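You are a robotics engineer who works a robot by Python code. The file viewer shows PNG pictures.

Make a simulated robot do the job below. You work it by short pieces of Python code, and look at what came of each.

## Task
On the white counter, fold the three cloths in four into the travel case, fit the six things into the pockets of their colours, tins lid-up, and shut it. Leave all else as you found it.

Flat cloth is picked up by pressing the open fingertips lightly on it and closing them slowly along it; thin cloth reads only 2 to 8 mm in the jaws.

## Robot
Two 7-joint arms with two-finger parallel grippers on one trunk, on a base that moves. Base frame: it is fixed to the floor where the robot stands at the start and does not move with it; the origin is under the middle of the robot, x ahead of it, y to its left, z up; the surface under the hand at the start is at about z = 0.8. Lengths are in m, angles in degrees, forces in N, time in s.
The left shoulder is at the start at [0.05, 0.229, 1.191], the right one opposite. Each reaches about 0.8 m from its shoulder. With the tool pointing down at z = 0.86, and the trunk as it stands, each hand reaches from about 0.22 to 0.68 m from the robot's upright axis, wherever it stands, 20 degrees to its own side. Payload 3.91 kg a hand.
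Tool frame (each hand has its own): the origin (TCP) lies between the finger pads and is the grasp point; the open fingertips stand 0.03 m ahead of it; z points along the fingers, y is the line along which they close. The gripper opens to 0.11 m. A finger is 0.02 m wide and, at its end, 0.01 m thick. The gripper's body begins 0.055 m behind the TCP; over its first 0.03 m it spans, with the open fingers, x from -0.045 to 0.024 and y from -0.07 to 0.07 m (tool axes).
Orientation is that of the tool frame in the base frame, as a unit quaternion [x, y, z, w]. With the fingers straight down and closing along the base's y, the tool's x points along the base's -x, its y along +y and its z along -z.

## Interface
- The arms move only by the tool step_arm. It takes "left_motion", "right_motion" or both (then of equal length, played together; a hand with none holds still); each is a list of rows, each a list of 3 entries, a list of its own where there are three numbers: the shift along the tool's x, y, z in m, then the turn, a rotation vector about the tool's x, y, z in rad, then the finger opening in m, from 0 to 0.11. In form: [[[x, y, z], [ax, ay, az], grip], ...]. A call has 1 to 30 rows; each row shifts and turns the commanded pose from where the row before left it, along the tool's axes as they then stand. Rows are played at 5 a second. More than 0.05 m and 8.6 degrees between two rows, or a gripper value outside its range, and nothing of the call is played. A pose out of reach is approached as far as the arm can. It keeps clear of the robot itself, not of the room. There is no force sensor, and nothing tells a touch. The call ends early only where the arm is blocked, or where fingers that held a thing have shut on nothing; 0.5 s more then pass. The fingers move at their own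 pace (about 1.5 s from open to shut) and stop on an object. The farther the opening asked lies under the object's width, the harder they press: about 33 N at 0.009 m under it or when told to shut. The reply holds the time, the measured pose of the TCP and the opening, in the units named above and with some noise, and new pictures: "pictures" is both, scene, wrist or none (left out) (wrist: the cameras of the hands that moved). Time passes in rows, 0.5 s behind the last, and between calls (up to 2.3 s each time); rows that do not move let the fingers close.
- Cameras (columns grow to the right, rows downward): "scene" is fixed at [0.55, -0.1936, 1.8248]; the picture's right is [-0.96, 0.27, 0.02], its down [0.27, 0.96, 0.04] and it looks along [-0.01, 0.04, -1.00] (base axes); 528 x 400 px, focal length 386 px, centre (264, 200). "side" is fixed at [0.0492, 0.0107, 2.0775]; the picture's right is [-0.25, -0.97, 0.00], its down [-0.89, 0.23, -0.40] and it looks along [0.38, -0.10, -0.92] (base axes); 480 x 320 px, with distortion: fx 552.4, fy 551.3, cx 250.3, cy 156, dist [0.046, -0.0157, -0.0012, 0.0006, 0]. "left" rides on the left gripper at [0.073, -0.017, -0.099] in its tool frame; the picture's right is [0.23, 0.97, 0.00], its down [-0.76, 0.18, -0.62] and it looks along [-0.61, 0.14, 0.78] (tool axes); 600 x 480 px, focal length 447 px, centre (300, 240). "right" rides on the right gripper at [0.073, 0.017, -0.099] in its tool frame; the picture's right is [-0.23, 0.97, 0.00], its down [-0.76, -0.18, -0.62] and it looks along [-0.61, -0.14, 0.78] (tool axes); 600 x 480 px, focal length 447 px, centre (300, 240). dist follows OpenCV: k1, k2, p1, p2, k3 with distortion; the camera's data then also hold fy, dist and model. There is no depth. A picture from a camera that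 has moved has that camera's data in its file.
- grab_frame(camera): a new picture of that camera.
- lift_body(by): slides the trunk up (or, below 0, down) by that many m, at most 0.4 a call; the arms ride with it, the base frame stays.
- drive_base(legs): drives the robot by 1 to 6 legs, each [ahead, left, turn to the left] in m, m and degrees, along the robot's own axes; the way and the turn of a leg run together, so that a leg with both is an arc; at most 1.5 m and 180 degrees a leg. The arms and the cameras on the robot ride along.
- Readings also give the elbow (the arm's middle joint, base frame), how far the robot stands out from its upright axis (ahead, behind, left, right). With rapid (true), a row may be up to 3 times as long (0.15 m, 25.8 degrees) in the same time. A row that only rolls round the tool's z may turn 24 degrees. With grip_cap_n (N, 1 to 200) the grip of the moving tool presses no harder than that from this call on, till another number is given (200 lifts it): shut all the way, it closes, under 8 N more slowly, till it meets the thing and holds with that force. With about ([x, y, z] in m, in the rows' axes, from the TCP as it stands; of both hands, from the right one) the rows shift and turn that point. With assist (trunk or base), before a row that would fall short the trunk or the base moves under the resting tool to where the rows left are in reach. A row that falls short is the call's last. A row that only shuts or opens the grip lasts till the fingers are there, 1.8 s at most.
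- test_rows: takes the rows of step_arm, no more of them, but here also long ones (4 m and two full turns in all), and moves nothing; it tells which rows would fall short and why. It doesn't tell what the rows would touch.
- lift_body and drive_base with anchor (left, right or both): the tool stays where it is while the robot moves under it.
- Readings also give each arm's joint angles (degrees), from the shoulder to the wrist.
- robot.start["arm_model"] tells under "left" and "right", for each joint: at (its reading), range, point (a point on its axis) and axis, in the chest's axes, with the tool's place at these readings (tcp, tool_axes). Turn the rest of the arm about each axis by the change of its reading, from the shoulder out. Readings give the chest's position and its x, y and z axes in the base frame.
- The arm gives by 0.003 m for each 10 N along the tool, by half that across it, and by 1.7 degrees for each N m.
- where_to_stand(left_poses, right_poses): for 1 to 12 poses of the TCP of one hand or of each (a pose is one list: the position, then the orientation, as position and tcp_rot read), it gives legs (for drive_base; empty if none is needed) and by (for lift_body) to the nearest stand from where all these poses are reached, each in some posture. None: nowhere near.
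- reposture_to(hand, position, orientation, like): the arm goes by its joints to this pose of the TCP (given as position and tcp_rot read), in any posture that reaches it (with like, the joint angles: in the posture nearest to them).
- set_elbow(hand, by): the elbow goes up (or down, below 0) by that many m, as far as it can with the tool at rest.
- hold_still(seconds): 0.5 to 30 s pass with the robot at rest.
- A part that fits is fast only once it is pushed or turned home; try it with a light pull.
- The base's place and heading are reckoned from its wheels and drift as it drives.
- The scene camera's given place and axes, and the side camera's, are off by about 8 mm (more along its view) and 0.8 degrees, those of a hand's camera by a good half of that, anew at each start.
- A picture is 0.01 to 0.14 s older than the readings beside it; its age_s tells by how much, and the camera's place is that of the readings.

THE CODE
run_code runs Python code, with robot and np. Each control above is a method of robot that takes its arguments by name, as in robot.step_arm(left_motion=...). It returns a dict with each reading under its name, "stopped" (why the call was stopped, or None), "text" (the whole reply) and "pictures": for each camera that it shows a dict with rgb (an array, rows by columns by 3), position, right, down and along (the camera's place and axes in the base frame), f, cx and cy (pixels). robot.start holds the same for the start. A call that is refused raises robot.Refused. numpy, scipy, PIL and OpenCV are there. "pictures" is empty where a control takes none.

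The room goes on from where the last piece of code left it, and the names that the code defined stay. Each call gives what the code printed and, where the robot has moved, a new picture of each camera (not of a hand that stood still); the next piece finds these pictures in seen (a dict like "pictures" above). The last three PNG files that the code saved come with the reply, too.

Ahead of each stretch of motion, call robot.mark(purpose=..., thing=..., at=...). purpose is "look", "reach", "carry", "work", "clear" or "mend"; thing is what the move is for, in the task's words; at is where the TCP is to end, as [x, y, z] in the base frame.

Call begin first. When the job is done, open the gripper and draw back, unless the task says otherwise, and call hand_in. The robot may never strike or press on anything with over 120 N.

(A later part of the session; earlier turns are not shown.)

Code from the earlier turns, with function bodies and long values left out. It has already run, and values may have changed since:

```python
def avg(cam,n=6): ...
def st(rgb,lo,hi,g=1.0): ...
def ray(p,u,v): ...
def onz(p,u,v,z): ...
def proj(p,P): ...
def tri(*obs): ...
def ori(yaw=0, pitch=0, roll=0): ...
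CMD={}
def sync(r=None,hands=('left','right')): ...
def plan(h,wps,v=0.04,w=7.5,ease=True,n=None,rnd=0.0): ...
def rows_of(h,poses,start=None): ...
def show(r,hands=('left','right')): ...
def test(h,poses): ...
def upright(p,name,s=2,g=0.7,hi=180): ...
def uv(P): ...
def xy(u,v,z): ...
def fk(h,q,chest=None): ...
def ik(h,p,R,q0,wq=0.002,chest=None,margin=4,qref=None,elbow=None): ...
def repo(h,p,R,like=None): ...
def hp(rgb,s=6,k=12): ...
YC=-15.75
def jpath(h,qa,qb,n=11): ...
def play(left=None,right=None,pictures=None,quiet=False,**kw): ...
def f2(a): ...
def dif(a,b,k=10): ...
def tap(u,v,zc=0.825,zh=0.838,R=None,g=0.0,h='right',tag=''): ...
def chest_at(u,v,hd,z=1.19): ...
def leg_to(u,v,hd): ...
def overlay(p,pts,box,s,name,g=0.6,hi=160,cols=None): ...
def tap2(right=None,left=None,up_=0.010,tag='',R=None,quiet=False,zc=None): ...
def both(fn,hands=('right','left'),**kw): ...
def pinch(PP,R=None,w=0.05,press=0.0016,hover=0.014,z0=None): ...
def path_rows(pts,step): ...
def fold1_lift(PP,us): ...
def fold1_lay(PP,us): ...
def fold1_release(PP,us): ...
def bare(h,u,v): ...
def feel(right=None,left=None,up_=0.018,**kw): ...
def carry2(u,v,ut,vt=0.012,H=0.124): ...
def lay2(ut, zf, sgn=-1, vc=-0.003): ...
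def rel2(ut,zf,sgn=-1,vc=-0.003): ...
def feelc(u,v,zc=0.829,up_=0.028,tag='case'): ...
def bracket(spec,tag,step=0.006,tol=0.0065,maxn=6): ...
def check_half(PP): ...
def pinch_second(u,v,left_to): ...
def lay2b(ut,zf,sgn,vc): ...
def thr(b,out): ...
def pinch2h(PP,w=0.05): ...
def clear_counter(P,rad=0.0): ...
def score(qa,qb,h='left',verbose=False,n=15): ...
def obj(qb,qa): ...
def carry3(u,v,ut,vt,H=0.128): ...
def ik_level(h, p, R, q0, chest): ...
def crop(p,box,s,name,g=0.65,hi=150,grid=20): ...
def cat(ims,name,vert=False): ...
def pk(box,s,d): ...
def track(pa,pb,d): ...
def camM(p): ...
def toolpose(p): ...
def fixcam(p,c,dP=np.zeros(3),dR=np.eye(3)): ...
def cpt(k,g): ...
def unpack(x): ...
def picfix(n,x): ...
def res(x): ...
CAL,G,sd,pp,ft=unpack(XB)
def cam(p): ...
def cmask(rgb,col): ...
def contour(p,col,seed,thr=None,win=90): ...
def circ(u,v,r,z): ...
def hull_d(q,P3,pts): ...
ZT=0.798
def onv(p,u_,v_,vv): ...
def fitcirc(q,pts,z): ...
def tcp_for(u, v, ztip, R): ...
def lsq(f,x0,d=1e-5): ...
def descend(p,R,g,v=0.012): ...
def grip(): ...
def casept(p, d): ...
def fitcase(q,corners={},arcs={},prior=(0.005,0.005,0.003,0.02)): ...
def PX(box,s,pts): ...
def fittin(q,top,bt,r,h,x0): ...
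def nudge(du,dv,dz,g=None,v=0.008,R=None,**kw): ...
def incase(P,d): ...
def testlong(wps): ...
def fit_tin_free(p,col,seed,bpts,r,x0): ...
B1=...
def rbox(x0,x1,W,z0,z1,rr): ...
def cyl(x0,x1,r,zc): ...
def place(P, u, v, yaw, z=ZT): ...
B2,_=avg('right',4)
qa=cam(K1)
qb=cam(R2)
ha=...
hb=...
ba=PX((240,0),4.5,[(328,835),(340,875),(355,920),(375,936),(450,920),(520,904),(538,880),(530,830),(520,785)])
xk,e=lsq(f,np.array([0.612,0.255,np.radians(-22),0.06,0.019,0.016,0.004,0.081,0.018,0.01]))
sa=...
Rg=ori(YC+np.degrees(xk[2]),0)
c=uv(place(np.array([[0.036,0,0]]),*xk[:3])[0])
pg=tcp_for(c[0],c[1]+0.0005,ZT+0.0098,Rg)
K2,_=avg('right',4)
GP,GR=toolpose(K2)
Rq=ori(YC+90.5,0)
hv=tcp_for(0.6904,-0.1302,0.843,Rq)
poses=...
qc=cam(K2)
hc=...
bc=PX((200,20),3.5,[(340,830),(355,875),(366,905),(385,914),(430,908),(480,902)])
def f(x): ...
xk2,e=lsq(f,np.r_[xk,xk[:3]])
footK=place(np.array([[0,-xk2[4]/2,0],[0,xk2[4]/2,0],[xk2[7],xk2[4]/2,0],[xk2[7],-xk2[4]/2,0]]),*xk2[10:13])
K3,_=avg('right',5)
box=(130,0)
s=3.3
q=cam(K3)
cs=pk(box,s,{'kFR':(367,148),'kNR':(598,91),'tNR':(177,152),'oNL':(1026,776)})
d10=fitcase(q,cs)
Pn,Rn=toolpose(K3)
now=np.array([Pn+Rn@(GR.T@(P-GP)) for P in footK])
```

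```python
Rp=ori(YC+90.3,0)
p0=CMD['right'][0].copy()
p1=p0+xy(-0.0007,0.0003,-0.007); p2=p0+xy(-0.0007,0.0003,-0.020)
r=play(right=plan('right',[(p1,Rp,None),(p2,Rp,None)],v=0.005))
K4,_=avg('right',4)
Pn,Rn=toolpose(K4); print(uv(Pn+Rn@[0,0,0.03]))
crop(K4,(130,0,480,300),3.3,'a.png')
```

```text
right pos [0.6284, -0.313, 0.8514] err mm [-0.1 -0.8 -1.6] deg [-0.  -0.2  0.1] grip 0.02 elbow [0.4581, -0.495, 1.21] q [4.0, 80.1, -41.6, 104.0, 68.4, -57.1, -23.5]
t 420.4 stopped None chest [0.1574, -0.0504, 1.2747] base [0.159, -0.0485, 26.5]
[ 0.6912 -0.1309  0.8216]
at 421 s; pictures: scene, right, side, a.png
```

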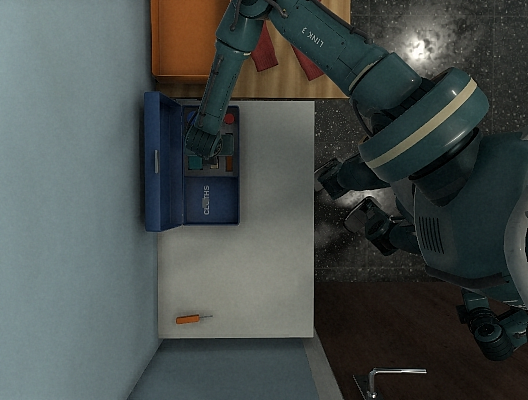

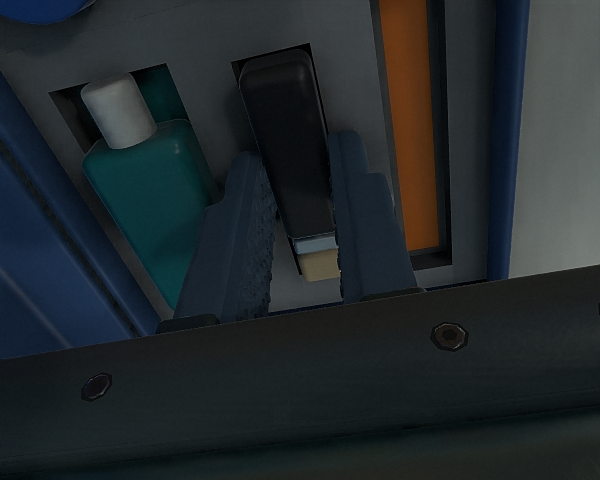

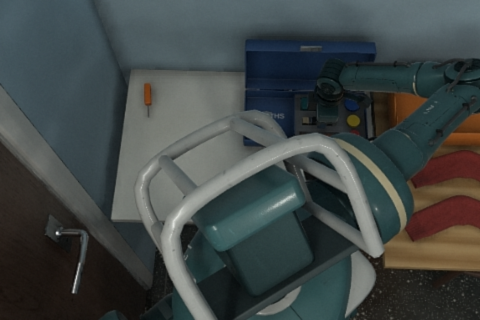

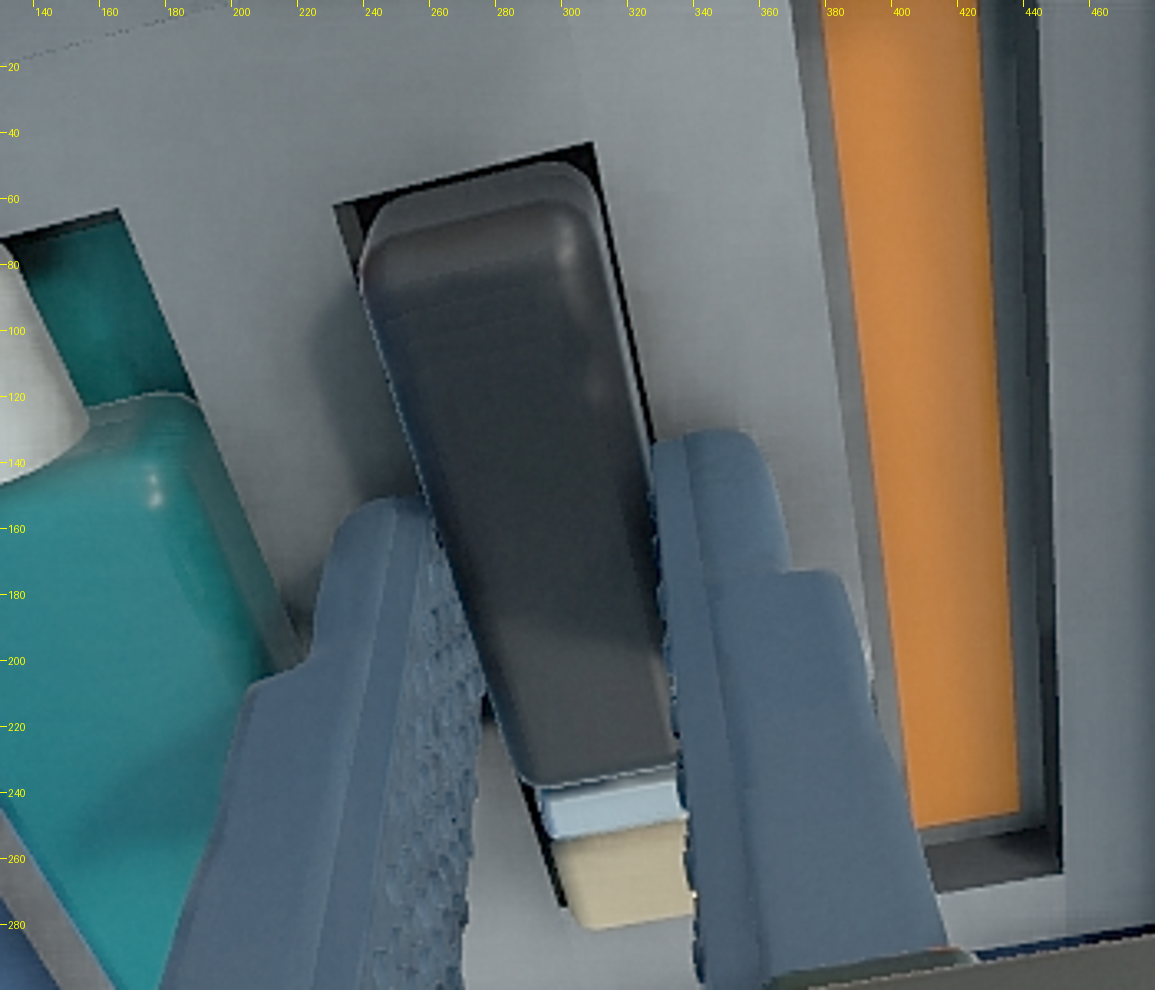

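```python
p0=CMD['right'][0].copy()
robot.mark(purpose='clear',thing='brush',at=[float(a) for a in p0+[0,0,0.032]])
play(right=[(p0,Rp,0.027)],quiet=True)
r=play(right=plan('right',[(p0+xy(0,0,0.032),None,None)],v=0.016),pictures='wrist'); K5=r['pictures']['right']
crop(K5,(100,0,500,300),3,'a.png')
sb1=PX((560,0),10,[(198,20),(182,170),(165,320),(175,385),(240,470),(305,545),(360,570)])
sb2=PX((570,20),8,[(232,130),(180,380),(130,620),(135,695),(185,770),(230,835)])
sh=PX((500,70),5,[(115,130),(130,108),(160,130),(135,180),(200,290),(265,390),(210,210),(270,305),(320,375)])
def f(x):
    u,v,yaw,L,W,H,rr,Ls,rs=x
    P=place(rbox(0,L,W,0,H,rr),u,v,yaw)
    return np.concatenate([hull_d(qa,P,sa),hull_d(cam(B1),P,sb1),hull_d(cam(B2),P,sb2),hull_d(qa,place(np.vstack([cyl(-Ls+0.004,0,rs,H/2),cyl(-Ls,0,0.0008,H/2)]),u,v,yaw),sh)])
xs,e=lsq(f,np.array([0.73,0.32,np.radians(7),0.06,0.017,0.016,0.004,0.038,0.002])); print(xs,np.degrees(xs[2]),e)
print('pocket',G[1]-G[0],G[3]-G[2])
crop(K2,(510,150,600,280),6,'b.png')
```

```text
right pos [0.629, -0.3135, 0.8839] err mm [ 0.5 -1.3 -1.1] deg [-0.  -0.2  0.1] grip 0.0271 elbow [0.4581, -0.5, 1.237] q [4.4, 85.2, -40.2, 108.2, 72.1, -57.9, -22.7]
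t 422.3 stopped None chest [0.1574, -0.0504, 1.2747] base [0.159, -0.0485, 26.5]
[ 0.7305  0.3209  0.1442  0.0593  0.0159  0.014  -0.      0.0394  0.0018] 8.26075093647091 0.4656102653711205
pocket 0.018886617906281877 0.10176813340734452
at 422 s; pictures: scene, right, side, a.png, b.png
```

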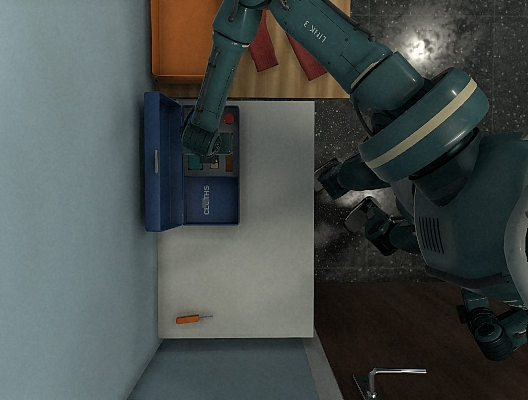

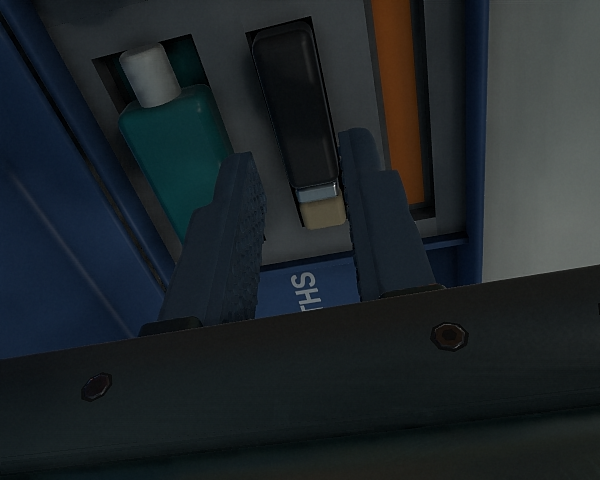

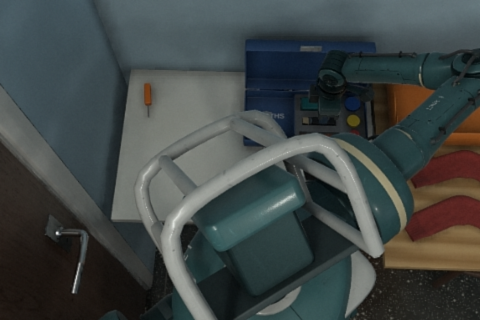

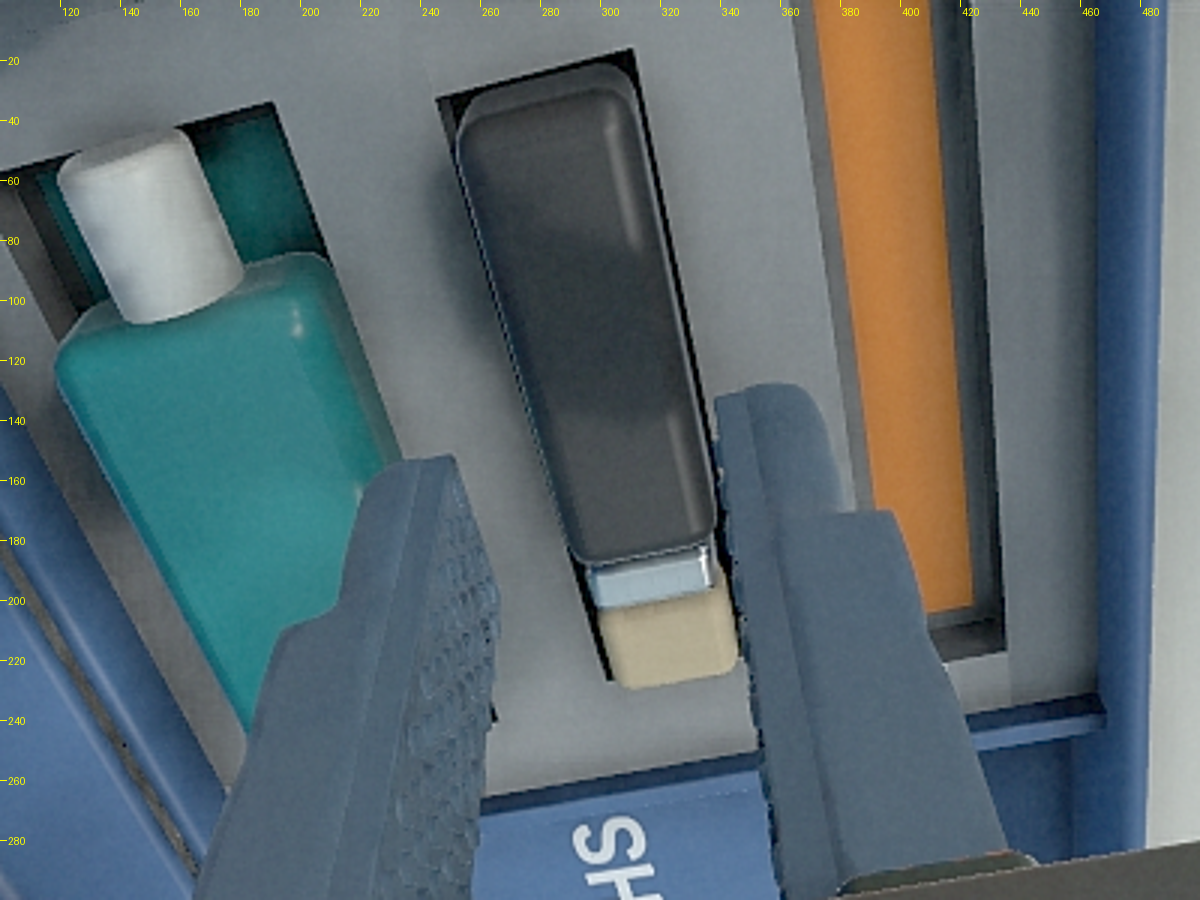

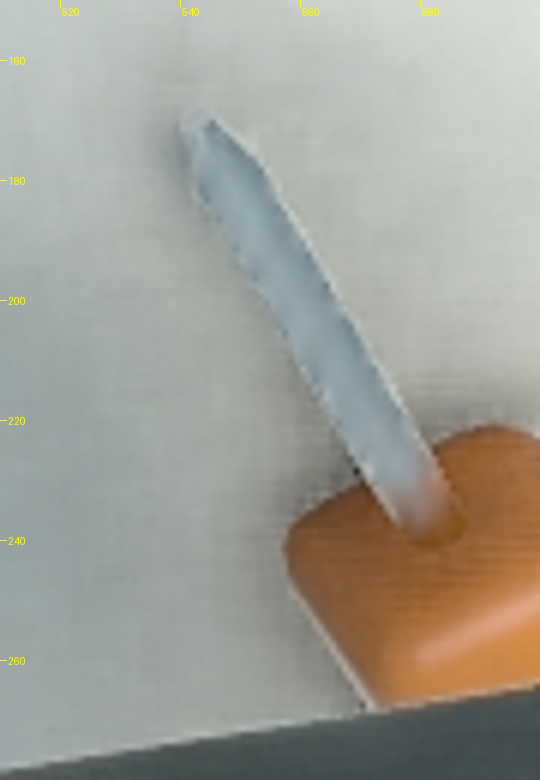

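```python
c=uv(place(np.array([[0.016,0,0]]),*xs[:3])[0]); print(c)
for pt in (12,15,18,20,22,25):
    Rs_=ori(YC+8,pt); Rq=ori(YC+90.4,pt)
    print(pt,end=': '); testlong([(xy(0.69,0.0,0.90),ori(YC+55,pt*0.5)),(tcp_for(c[0]-0.01,c[1]-0.02,ZT+0.06,Rs_),Rs_),(tcp_for(c[0],c[1],ZT+0.045,Rs_),Rs_),(tcp_for(c[0],c[1],ZT+0.008,Rs_),Rs_),(tcp_for(c[0]-0.01,c[1]-0.02,ZT+0.06,Rs_),Rs_),(tcp_for(0.655,-0.10,0.868,Rq),Rq),(tcp_for(0.652,-0.12,0.823,Rq),Rq)])
```

```text
[0.7464 0.3232 0.798 ]
12: right hand would fall short: row 4 (row 4: joint 4 at its end (1 is at the shoulder); short by 0.037 m and 0.0 degrees; another posture of the arm reaches the last pose; with assist the robot looks for a place from which the rows are in reach)
15: right hand would fall short: row 4 (row 4: the arm is stretched; short by 0.022 m and 0.0 degrees; another posture of the arm reaches the last pose; with assist the robot looks for a place from which the rows are in reach)
18: right hand would fall short: row 4 (row 4: the arm is stretched; short by 0.008 m and 0.0 degrees; another posture of the arm reaches the last pose; with assist the robot looks for a place from which the rows are in reach)
20: every row is in reach
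22: every row is in reach
25: every row is in reach
at 422 s; pictures: scene, side
```

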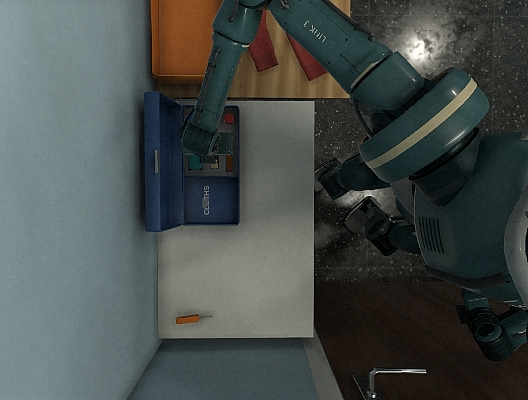

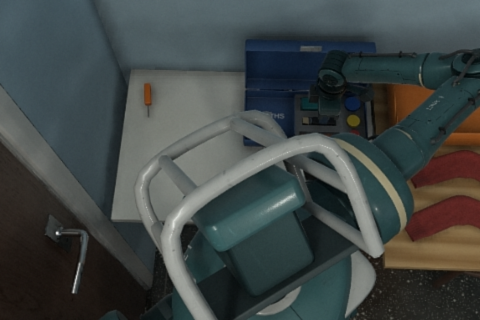

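```python
Rs_=ori(YC+8,23)
tgt=tcp_for(c[0]-0.008,c[1]-0.002,ZT+0.04,Rs_)
poses=plan('right',[(xy(0.69,-0.09,0.90),ori(YC+84,2),0.03),(tcp_for(0.725,0.28,ZT+0.07,ori(YC+13,21)),ori(YC+13,21),0.04),(tgt,Rs_,0.04)],v=0.04,rnd=1.0)
t=test('right',poses)
if t['text'].startswith('every row'):
    robot.mark(purpose='reach',thing='screwdriver',at=[float(a) for a in tcp_for(c[0],c[1],ZT+0.0095,Rs_)])
    r=play(right=poses)
    D1,_=avg('right',5)
    crop(D1,(200,0,420,240),4,'a.png')
```

```text
every row is in reach
right pos [0.7874, 0.1099, 0.8652] err mm [ 1.2 -0.4 -0.4] deg [0.2 0.1 0.2] grip 0.0405 elbow [0.5268, -0.1082, 1.097] q [52.8, 0.4, -46.1, 38.2, 14.6, -71.9, 65.7]
t 425.6 stopped None chest [0.1572, -0.0504, 1.2739] base [0.159, -0.0485, 26.5]
at 426 s; pictures: scene, right, side, a.png
```

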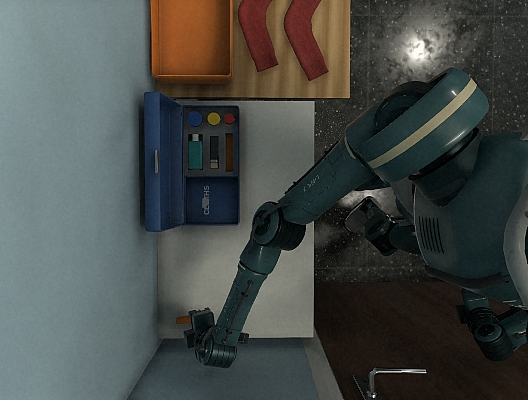

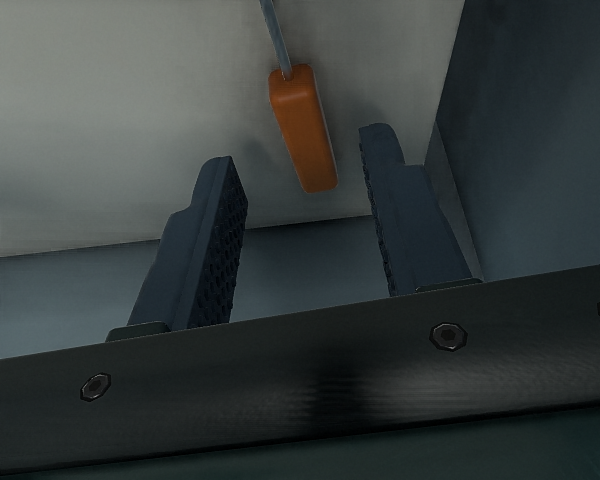

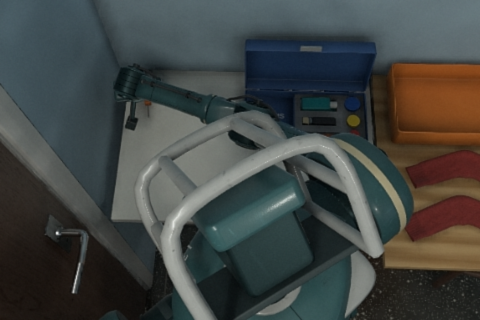

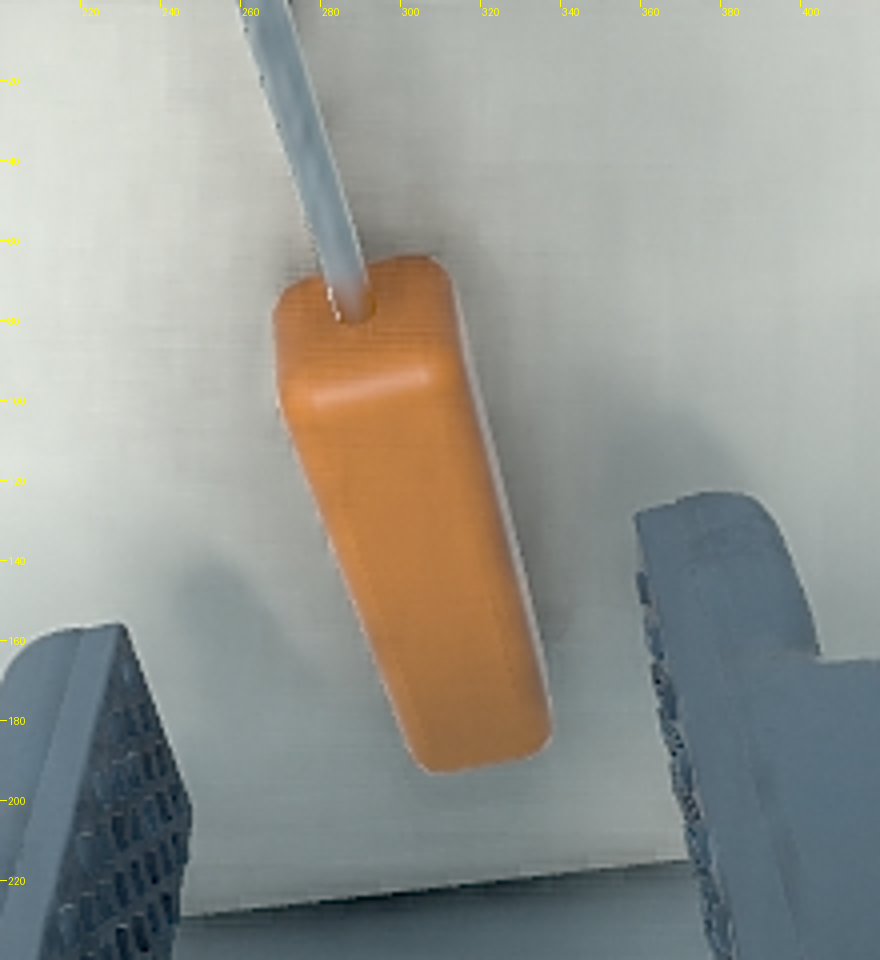

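```python
qd=cam(D1)
hd=PX((200,0),4,[(272,320),(278,298),(297,283),(385,260),(415,255),(440,262),(452,290),(475,385),(505,505),(535,630),(551,715),(549,742),(530,758),(480,767),(438,772),(418,762),(390,695),(345,580),(305,475),(280,405),(274,365)])
sd=PX((200,0),4,[(240,10),(268,100),(300,200),(322,265),(291,10),(315,100),(345,200),(363,260)])
shk2=PX((510,150),6,[(185,130),(210,118),(250,160),(197,195),(270,320),(350,455),(300,240),(400,400)])
def f(x):
    u,v,yaw,L,W,H,rr,Ls,rs,u1,v1,yaw1=x
    P=place(rbox(0,L,W,0,H,rr),u,v,yaw); Sh=np.vstack([cyl(-Ls+0.005,0,rs,H/2),cyl(-Ls,-Ls+0.001,0.0008,H/2)])
    P1=place(rbox(0,L,W,0,H,rr),u1,v1,yaw1)
    return np.concatenate([hull_d(qd,P,hd),hull_d(qd,place(Sh,u,v,yaw),sd),hull_d(qa,P1,sa),0.5*hull_d(qa,place(Sh,u1,v1,yaw1),sh),[(rr-0.0035)/0.0005,(u1-u)/0.002,(v1-v)/0.002]])
xs2,e=lsq(f,np.array([0.7305,0.321,np.radians(8),0.06,0.0165,0.015,0.0035,0.039,0.002,0.7305,0.321,np.radians(8)])); print(xs2,np.degrees(xs2[[2,11]]),e, 'total',xs2[3]+xs2[7])
Pn,Rn=toolpose(D1); print(uv(Pn+Rn@[0,0,0.03]))
for a in [(465,0),(437,122),(425,165)]: print(uv(onz(qd,*a,ZT)))
for a in [(437,122),(483,280)]:
    print([uv(onz(qd,*a,z)).round(3) for z in (0.70,0.75,0.80,0.85)])
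crop(D1,(380,0,600,300),3,'a.png',g=0.5,hi=110)
```

```text
[0.7293 0.3204 0.1452 0.0616 0.0164 0.0159 0.0034 0.0384 0.0017 0.7285 0.3205 0.148 ] [8.3189 8.479 ] 0.2544835910169181 total 0.09999541764141714
[0.7395 0.3208 0.8371]
[0.7133 0.379  0.798 ]
[0.7689 0.381  0.798 ]
[0.7985 0.3811 0.798 ]
[array([0.88 , 0.426, 0.7  ]), array([0.823, 0.403, 0.75 ]), array([0.767, 0.38 , 0.8  ]), array([0.71 , 0.357, 0.85 ])]
[array([1.214, 0.557, 0.7  ]), array([1.084, 0.505, 0.75 ]), array([0.955, 0.454, 0.8  ]), array([0.825, 0.402, 0.85 ])]
at 426 s; pictures: a.png
```

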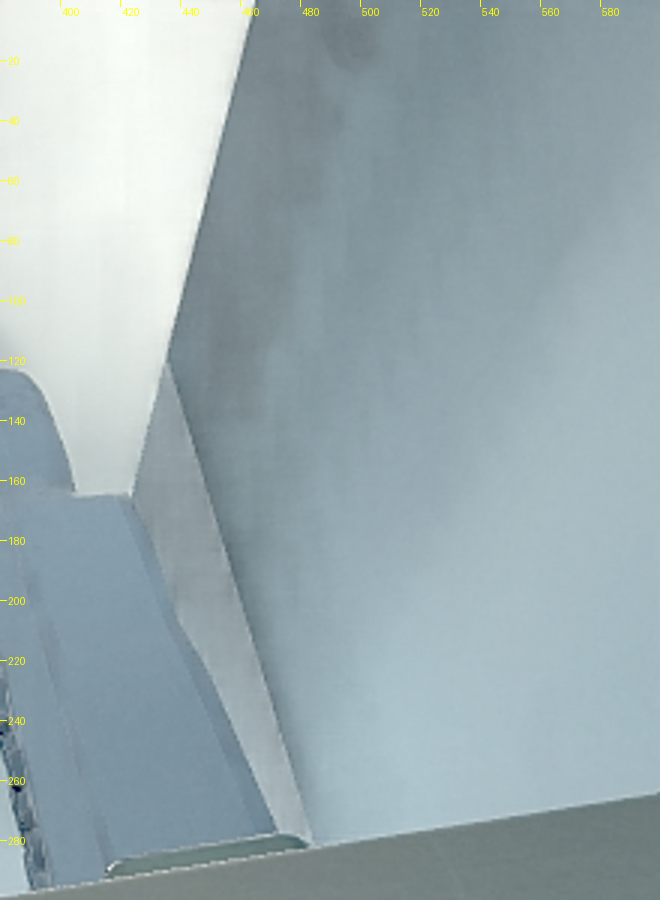

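```python
Rg=ori(YC+8.3,23)
c=uv(place(np.array([[0.018,0,0]]),*xs2[:3])[0]); print(c)
pg=tcp_for(c[0]-0.0005,c[1]+0.0003,ZT+0.0107,Rg)
poses=plan('right',[(pg+xy(-0.003,0,0.015),Rg,0.034),(pg,Rg,0.032)],v=0.012)
t=test('right',poses)
robot.mark(purpose='reach',thing='screwdriver',at=[float(a) for a in pg])
play(right=poses,quiet=True)
r=play(right=[(pg,Rg,0.0)],grip_cap_n=20)
D2,_=avg('right',4); GP,GR=toolpose(D2); print(uv(GP+GR@[0,0,0.03]))
crop(D2,(200,0,420,270),3.6,'a.png')
```

```text
[0.7471 0.323  0.798 ]
every row is in reach
right pos [0.795, 0.1092, 0.8357] err mm [ 0.3 -0.8 -0.6] deg [-0.2  0.   0.1] grip 0.0161 elbow [0.523, -0.0839, 1.1109] q [55.4, -4.0, -45.8, 23.4, 14.6, -61.7, 63.5]
t 428.1 stopped None chest [0.1572, -0.0504, 1.2739] base [0.159, -0.0485, 26.5]
[0.7474 0.3226 0.8078]
at 428 s; pictures: scene, right, side, a.png
```

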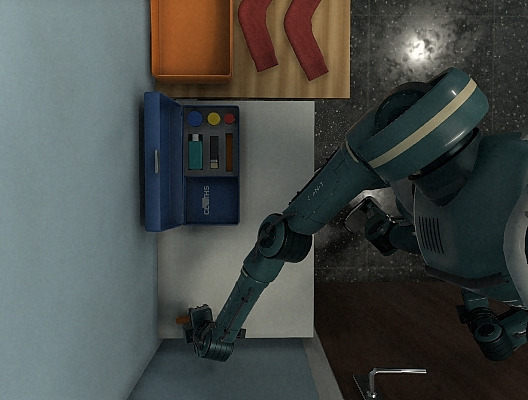

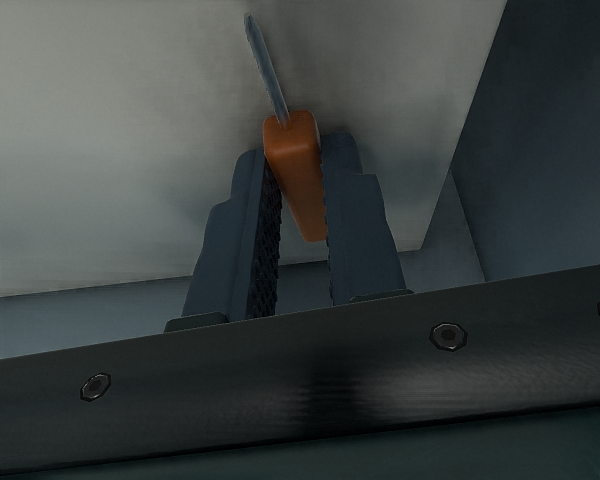

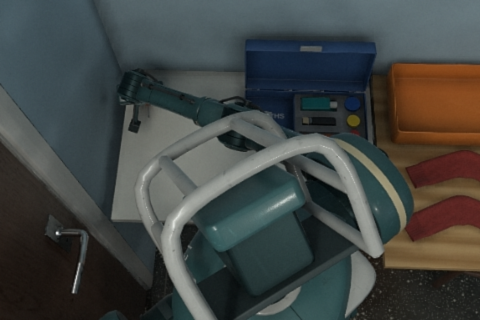

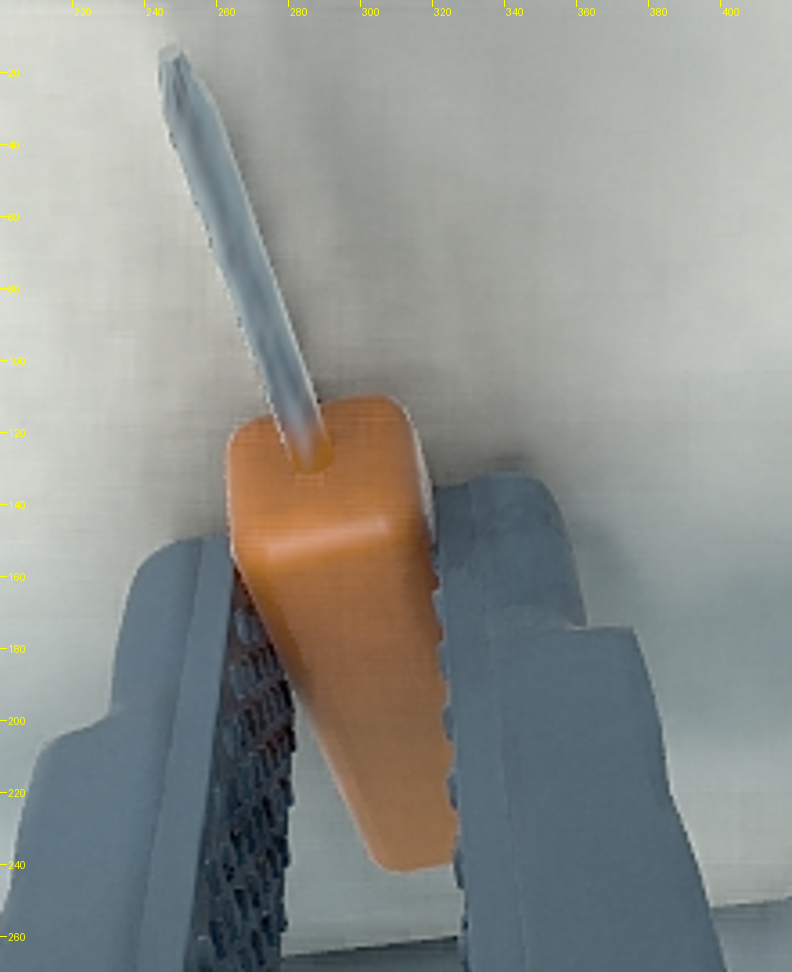

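```python
qe=cam(D2)
he=PX((200,0),3.6,[(227,470),(229,440),(245,422),(335,401),(375,394),(400,404),(415,435),(428,490),(229,520),(236,560),(300,700),(340,790),(368,850),(385,869),(410,870),(445,864)])
se=PX((200,0),3.6,[(158,60),(170,44),(183,50),(212,95),(166,125),(215,255),(265,395),(250,210),(305,365)])
def f(x):
    u,v,yaw,L,W,H,rr,Ls,rs,u1,v1,yaw1=x
    Sh=np.vstack([cyl(-Ls+0.005,0,rs,H/2),cyl(-Ls,-Ls+0.001,0.0008,H/2)]); Bx=rbox(0,L,W,0,H,rr)
    return np.concatenate([hull_d(qd,place(Bx,u,v,yaw),hd),hull_d(qd,place(Sh,u,v,yaw),sd),hull_d(qe,place(Bx,u1,v1,yaw1),he),hull_d(qe,place(Sh,u1,v1,yaw1),se),[(rr-0.0035)/0.0005,(u1-u)/0.0005]])
xs3,e=lsq(f,np.r_[xs2[:9],xs2[:3]]); print(xs3,np.degrees(xs3[[2,11]]),e,'total',xs3[3]+xs3[7])
Ld,Wd,Hd,rd,Lsd,rsd=xs3[3:9]
footD=place(np.array([[-Lsd,0,Hd/2],[0,-Wd/2,0],[0,Wd/2,0],[Ld,Wd/2,0],[Ld,-Wd/2,0]]),*xs3[9:12])
Rq=ori(YC+90.4,23)
hv=tcp_for(0.6515,-0.1188,0.8445,Rq)
print([uv(hv+Rq@(GR.T@(P-GP))).round(4) for P in footD])
poses=plan('right',[(pg+xy(-0.008,-0.004,0.035),Rg,0),(tcp_for(0.71,0.26,0.868,ori(YC+16,23)),ori(YC+16,23),0),(tcp_for(0.655,-0.09,0.868,ori(YC+87,23)),ori(YC+87,23),0),(hv+[0,0,0.01],Rq,0),(hv,Rq,0)],v=0.035,rnd=0.8)
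t=test('right',poses); print(len(poses))
if t['text'].startswith('every row'):
    robot.mark(purpose='carry',thing='screwdriver',at=[float(a) for a in hv-[0,0,0.019]])
    r=play(right=poses)
    D3,_=avg('right',5)
    crop(D3,(100,0,420,290),3.4,'a.png')
```

```text
[0.7294 0.3204 0.145  0.062  0.0165 0.0156 0.0034 0.0379 0.0018 0.7296 0.3198 0.1521] [8.3089 8.7151] 0.24915904863622867 total 0.09986235257053777
[array([ 0.6523, -0.1747,  0.8425]), array([ 0.66  , -0.1367,  0.8347]), array([ 0.6436, -0.137 ,  0.8347]), array([ 0.6427, -0.075 ,  0.8347]), array([ 0.6591, -0.0748,  0.8347])]
every row is in reach
17
right pos [0.5915, -0.3031, 0.8702] err mm [-0.2 -0.6 -1.9] deg [ 0.2  0.1 -0. ] grip 0.0161 elbow [0.455, -0.504, 1.291] q [-4.0, 96.0, -51.6, 110.8, 98.6, -16.5, -45.5]
t 431.9 stopped None chest [0.1572, -0.0504, 1.2744] base [0.159, -0.0485, 26.5]
at 432 s; pictures: scene, right, side, a.png
```

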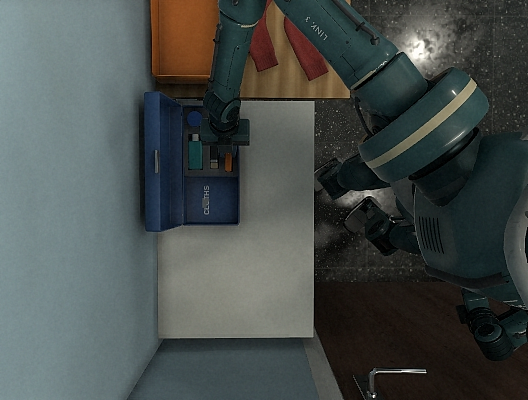

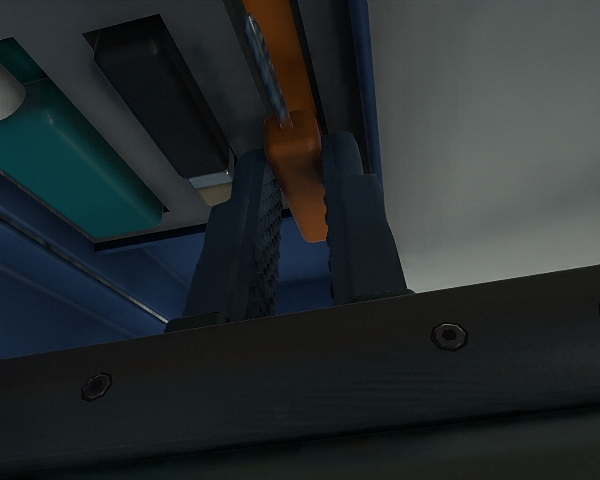

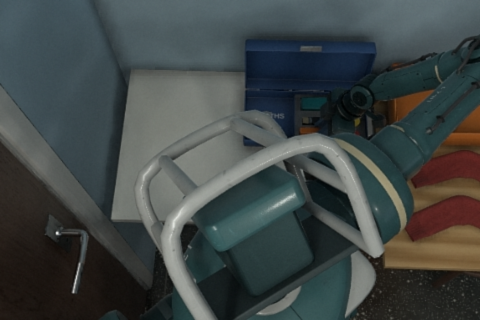

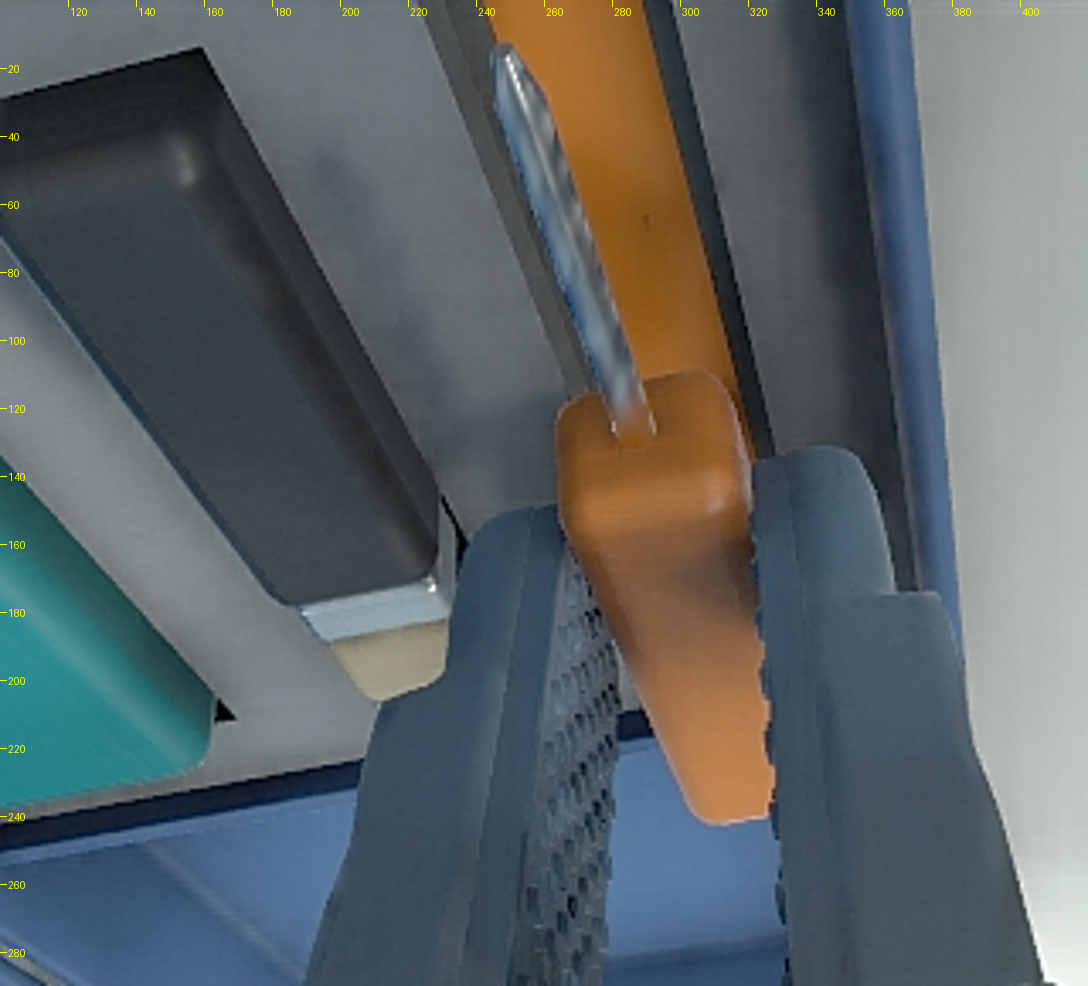

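```python
box=(100,0); s=3.4; q=cam(D3)
cs=pk(box,s,{'kNR':(202,47),'tNL':(237,719)}); cs['kFR']=(82.5,33.7); cs['tNR']=(13,37)
d11=fitcase(q,cs)
Pn,Rn=toolpose(D3)
now=np.array([Pn+Rn@(GR.T@(P-GP)) for P in footD])
print('foot in case',[incase(P,d11).round(4) for P in now],now[:,2])
print('pocket',G[0:4])
for k in cs: print(k,proj(q,casept(np.array([uv(cpt(k,G))]),d11))[0].round(1),np.round(cs[k],1))
for a in PX(box,s,[(420,10),(500,210),(568,390),(675,10),(730,250),(775,450)]): print(incase(onz(q,*a,0.8196+d11[2]),d11).round(4))
# front wall: inner rim edge
for a in PX(box,s,[(866,100),(895,350),(915,580)]): print('wall',incase(onz(q,*a,0.8196+d11[2]),d11).round(4),incase(onz(q,*a,0.832),d11).round(4))
crop(D3,(0,0,180,110),6,'a.png',g=0.5,hi=90)
```

```text
case shift mm [ 2.2 -1.6  0.3] yaw 0.52 rms 0.82
foot in case [array([ 0.6512, -0.1736]), array([ 0.6593, -0.1357]), array([ 0.6429, -0.1357]), array([ 0.6426, -0.0737]), array([ 0.6591, -0.0737])] [0.8403 0.8326 0.8325 0.8326 0.8326]
pocket [ 0.6403  0.6592 -0.1752 -0.0735]
kNR [160.   13.3] [159.4  13.8]
tNL [169.5 210.9] [169.7 211.5]
kFR [82.4 33.9] [82.5 33.7]
tNR [12.8 37.9] [13 37]
[ 0.6599 -0.1649]
[ 0.6597 -0.1452]
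[ 0.6599 -0.122 ]
[ 0.6405 -0.1596]
[ 0.6405 -0.1349]
[ 0.6407 -0.1066]
wall [ 0.6264 -0.1473] [ 0.6272 -0.1566]
wall [ 0.6264 -0.1176] [ 0.6273 -0.1301]
wall [ 0.6273 -0.0778] [ 0.6281 -0.0945]
at 432 s; pictures: a.png
```

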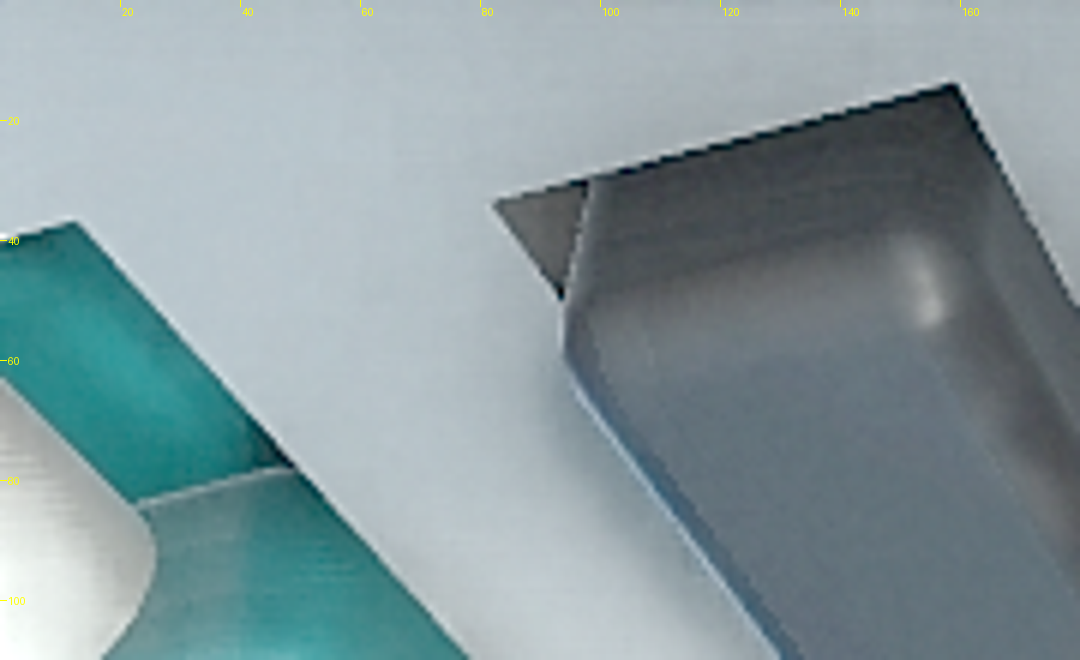

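```python
p0=CMD['right'][0].copy()
p1=p0+xy(-0.0007,-0.0006,-0.007); p2=p0+xy(-0.0007,-0.0006,-0.0184)
r=play(right=plan('right',[(p1,None,None),(p2,None,None)],v=0.005))
D4,_=avg('right',4)
Pn,Rn=toolpose(D4); print(uv(Pn+Rn@[0,0,0.03]))
now=np.array([Pn+Rn@(GR.T@(P-GP)) for P in footD])
print('foot in case',[incase(P,d11).round(4) for P in now],now[:,2])
crop(D4,(100,0,420,290),3.4,'a.png',g=0.55)
```

```text
right pos [0.5915, -0.303, 0.8532] err mm [ 0.6 -0.1 -0.5] deg [ 0.2 -0.1 -0. ] grip 0.0161 elbow [0.4539, -0.505, 1.272] q [-4.4, 92.7, -51.5, 108.2, 96.3, -17.0, -45.2]
t 433.3 stopped None chest [0.1571, -0.0504, 1.2744] base [0.159, -0.0485, 26.5]
[ 0.6529 -0.1198  0.8253]
foot in case [array([ 0.6513, -0.1737]), array([ 0.6594, -0.1358]), array([ 0.6429, -0.1359]), array([ 0.6427, -0.0739]), array([ 0.6591, -0.0738])] [0.8232 0.8155 0.8155 0.8155 0.8156]
at 433 s; pictures: scene, right, side, a.png
```

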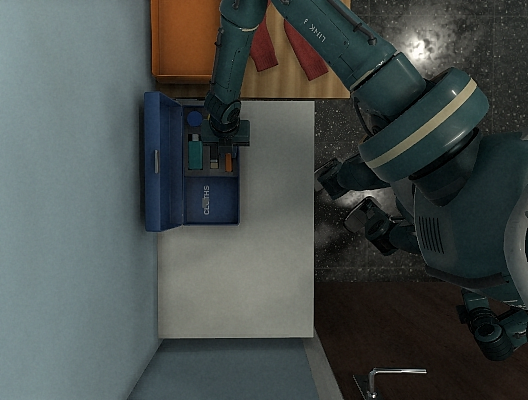

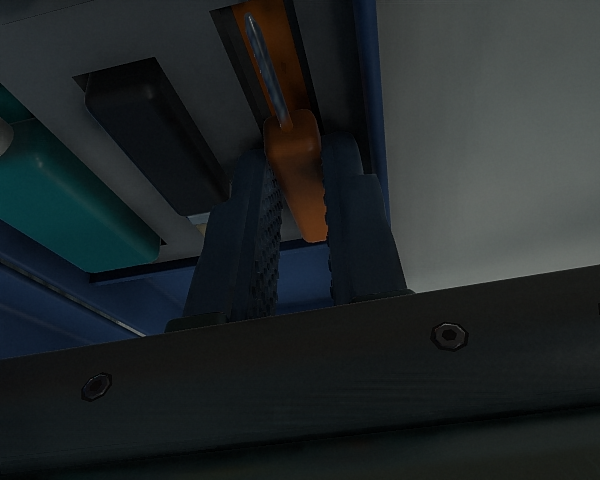

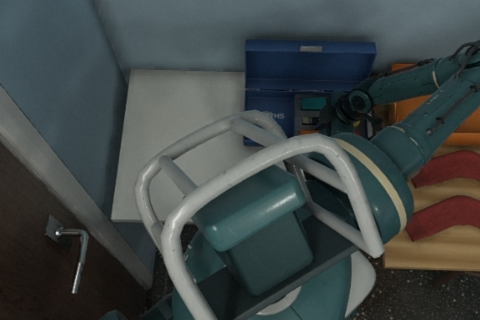

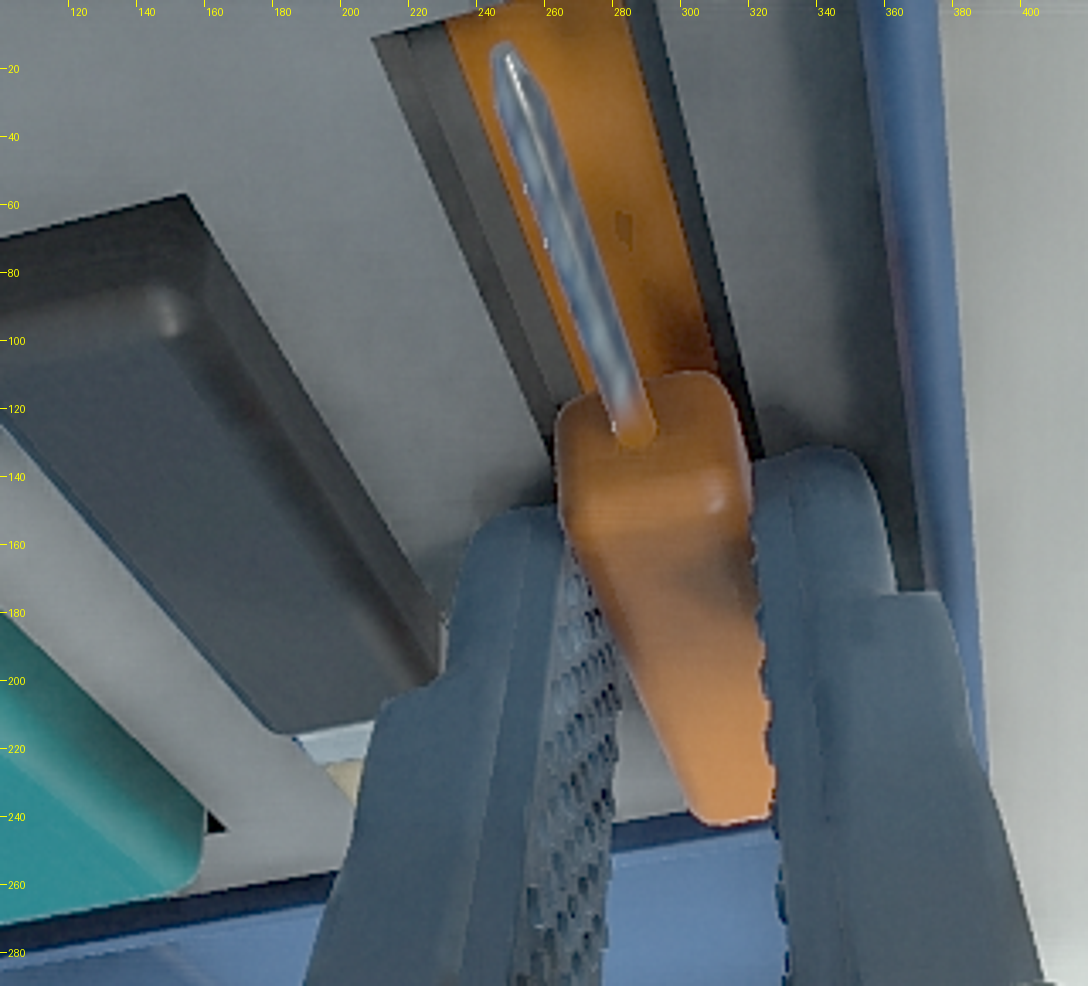

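```python
q=cam(D4)
cs=pk(box,s,{'kNR':(186,194),'tNL':(228,831),'oFR':(371,38)}); cs['kFR']=(72,77)
d12=fitcase(q,cs)
print('foot in case',[incase(P,d12).round(4) for P in now],now[:,2]-d12[2])
for a in PX(box,s,[(371,38),(445,20),(552,455),(660,10),(763,450)]): print(incase(onz(q,*a,0.8196+d12[2]),d12).round(4))
print('diff in jaws',[float(np.abs(np.roll(D4['rgb'],k,0)[232:250,305:322,0]-D3['rgb'][232:250,305:322,0]).mean().round(2)) for k in (-1,0,1)])
```

```text
case shift mm [ 2.8 -1.4  0.1] yaw 0.53 rms 1.57
foot in case [array([ 0.6507, -0.1739]), array([ 0.6588, -0.136 ]), array([ 0.6423, -0.1361]), array([ 0.6421, -0.0741]), array([ 0.6585, -0.074 ])] [0.8232 0.8155 0.8154 0.8155 0.8155]
[ 0.6595 -0.1747]
[ 0.6542 -0.1746]
[ 0.6593 -0.1317]
[ 0.64   -0.1714]
[ 0.6403 -0.1264]
diff in jaws [13.28, 9.26, 11.25]
at 433 s; pictures: none, as the robot has not moved
```

```python
p0=CMD['right'][0].copy()
robot.mark(purpose='clear',thing='screwdriver',at=[float(a) for a in p0+[0,0,0.035]])
play(right=[(p0,Rq,0.0208)],quiet=True)
r=play(right=plan('right',[(p0+xy(0,0,0.035),None,None)],v=0.014))
D5,_=avg('right',4)
crop(D5,(60,0,420,270),3.2,'a.png',g=0.55)
SCn,_=avg('scene',8); SDn,_=avg('side',8)
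crop(SCn,(130,80,260,245),6,'b.png',g=0.55,hi=130)
crop(SDn,(235,25,390,150),7,'c.png',g=0.55,hi=130)
```

```text
right pos [0.5911, -0.3034, 0.8875] err mm [ 0.2 -0.5 -1.2] deg [0.1 0.1 0.1] grip 0.0211 elbow [0.4549, -0.502, 1.309] q [-3.2, 99.4, -52.2, 113.2, 101.9, -16.2, -46.9]
t 435.4 stopped None chest [0.1573, -0.0504, 1.2744] base [0.159, -0.0485, 26.5]
at 435 s; pictures: scene, right, side, a.png, b.png, c.png
```

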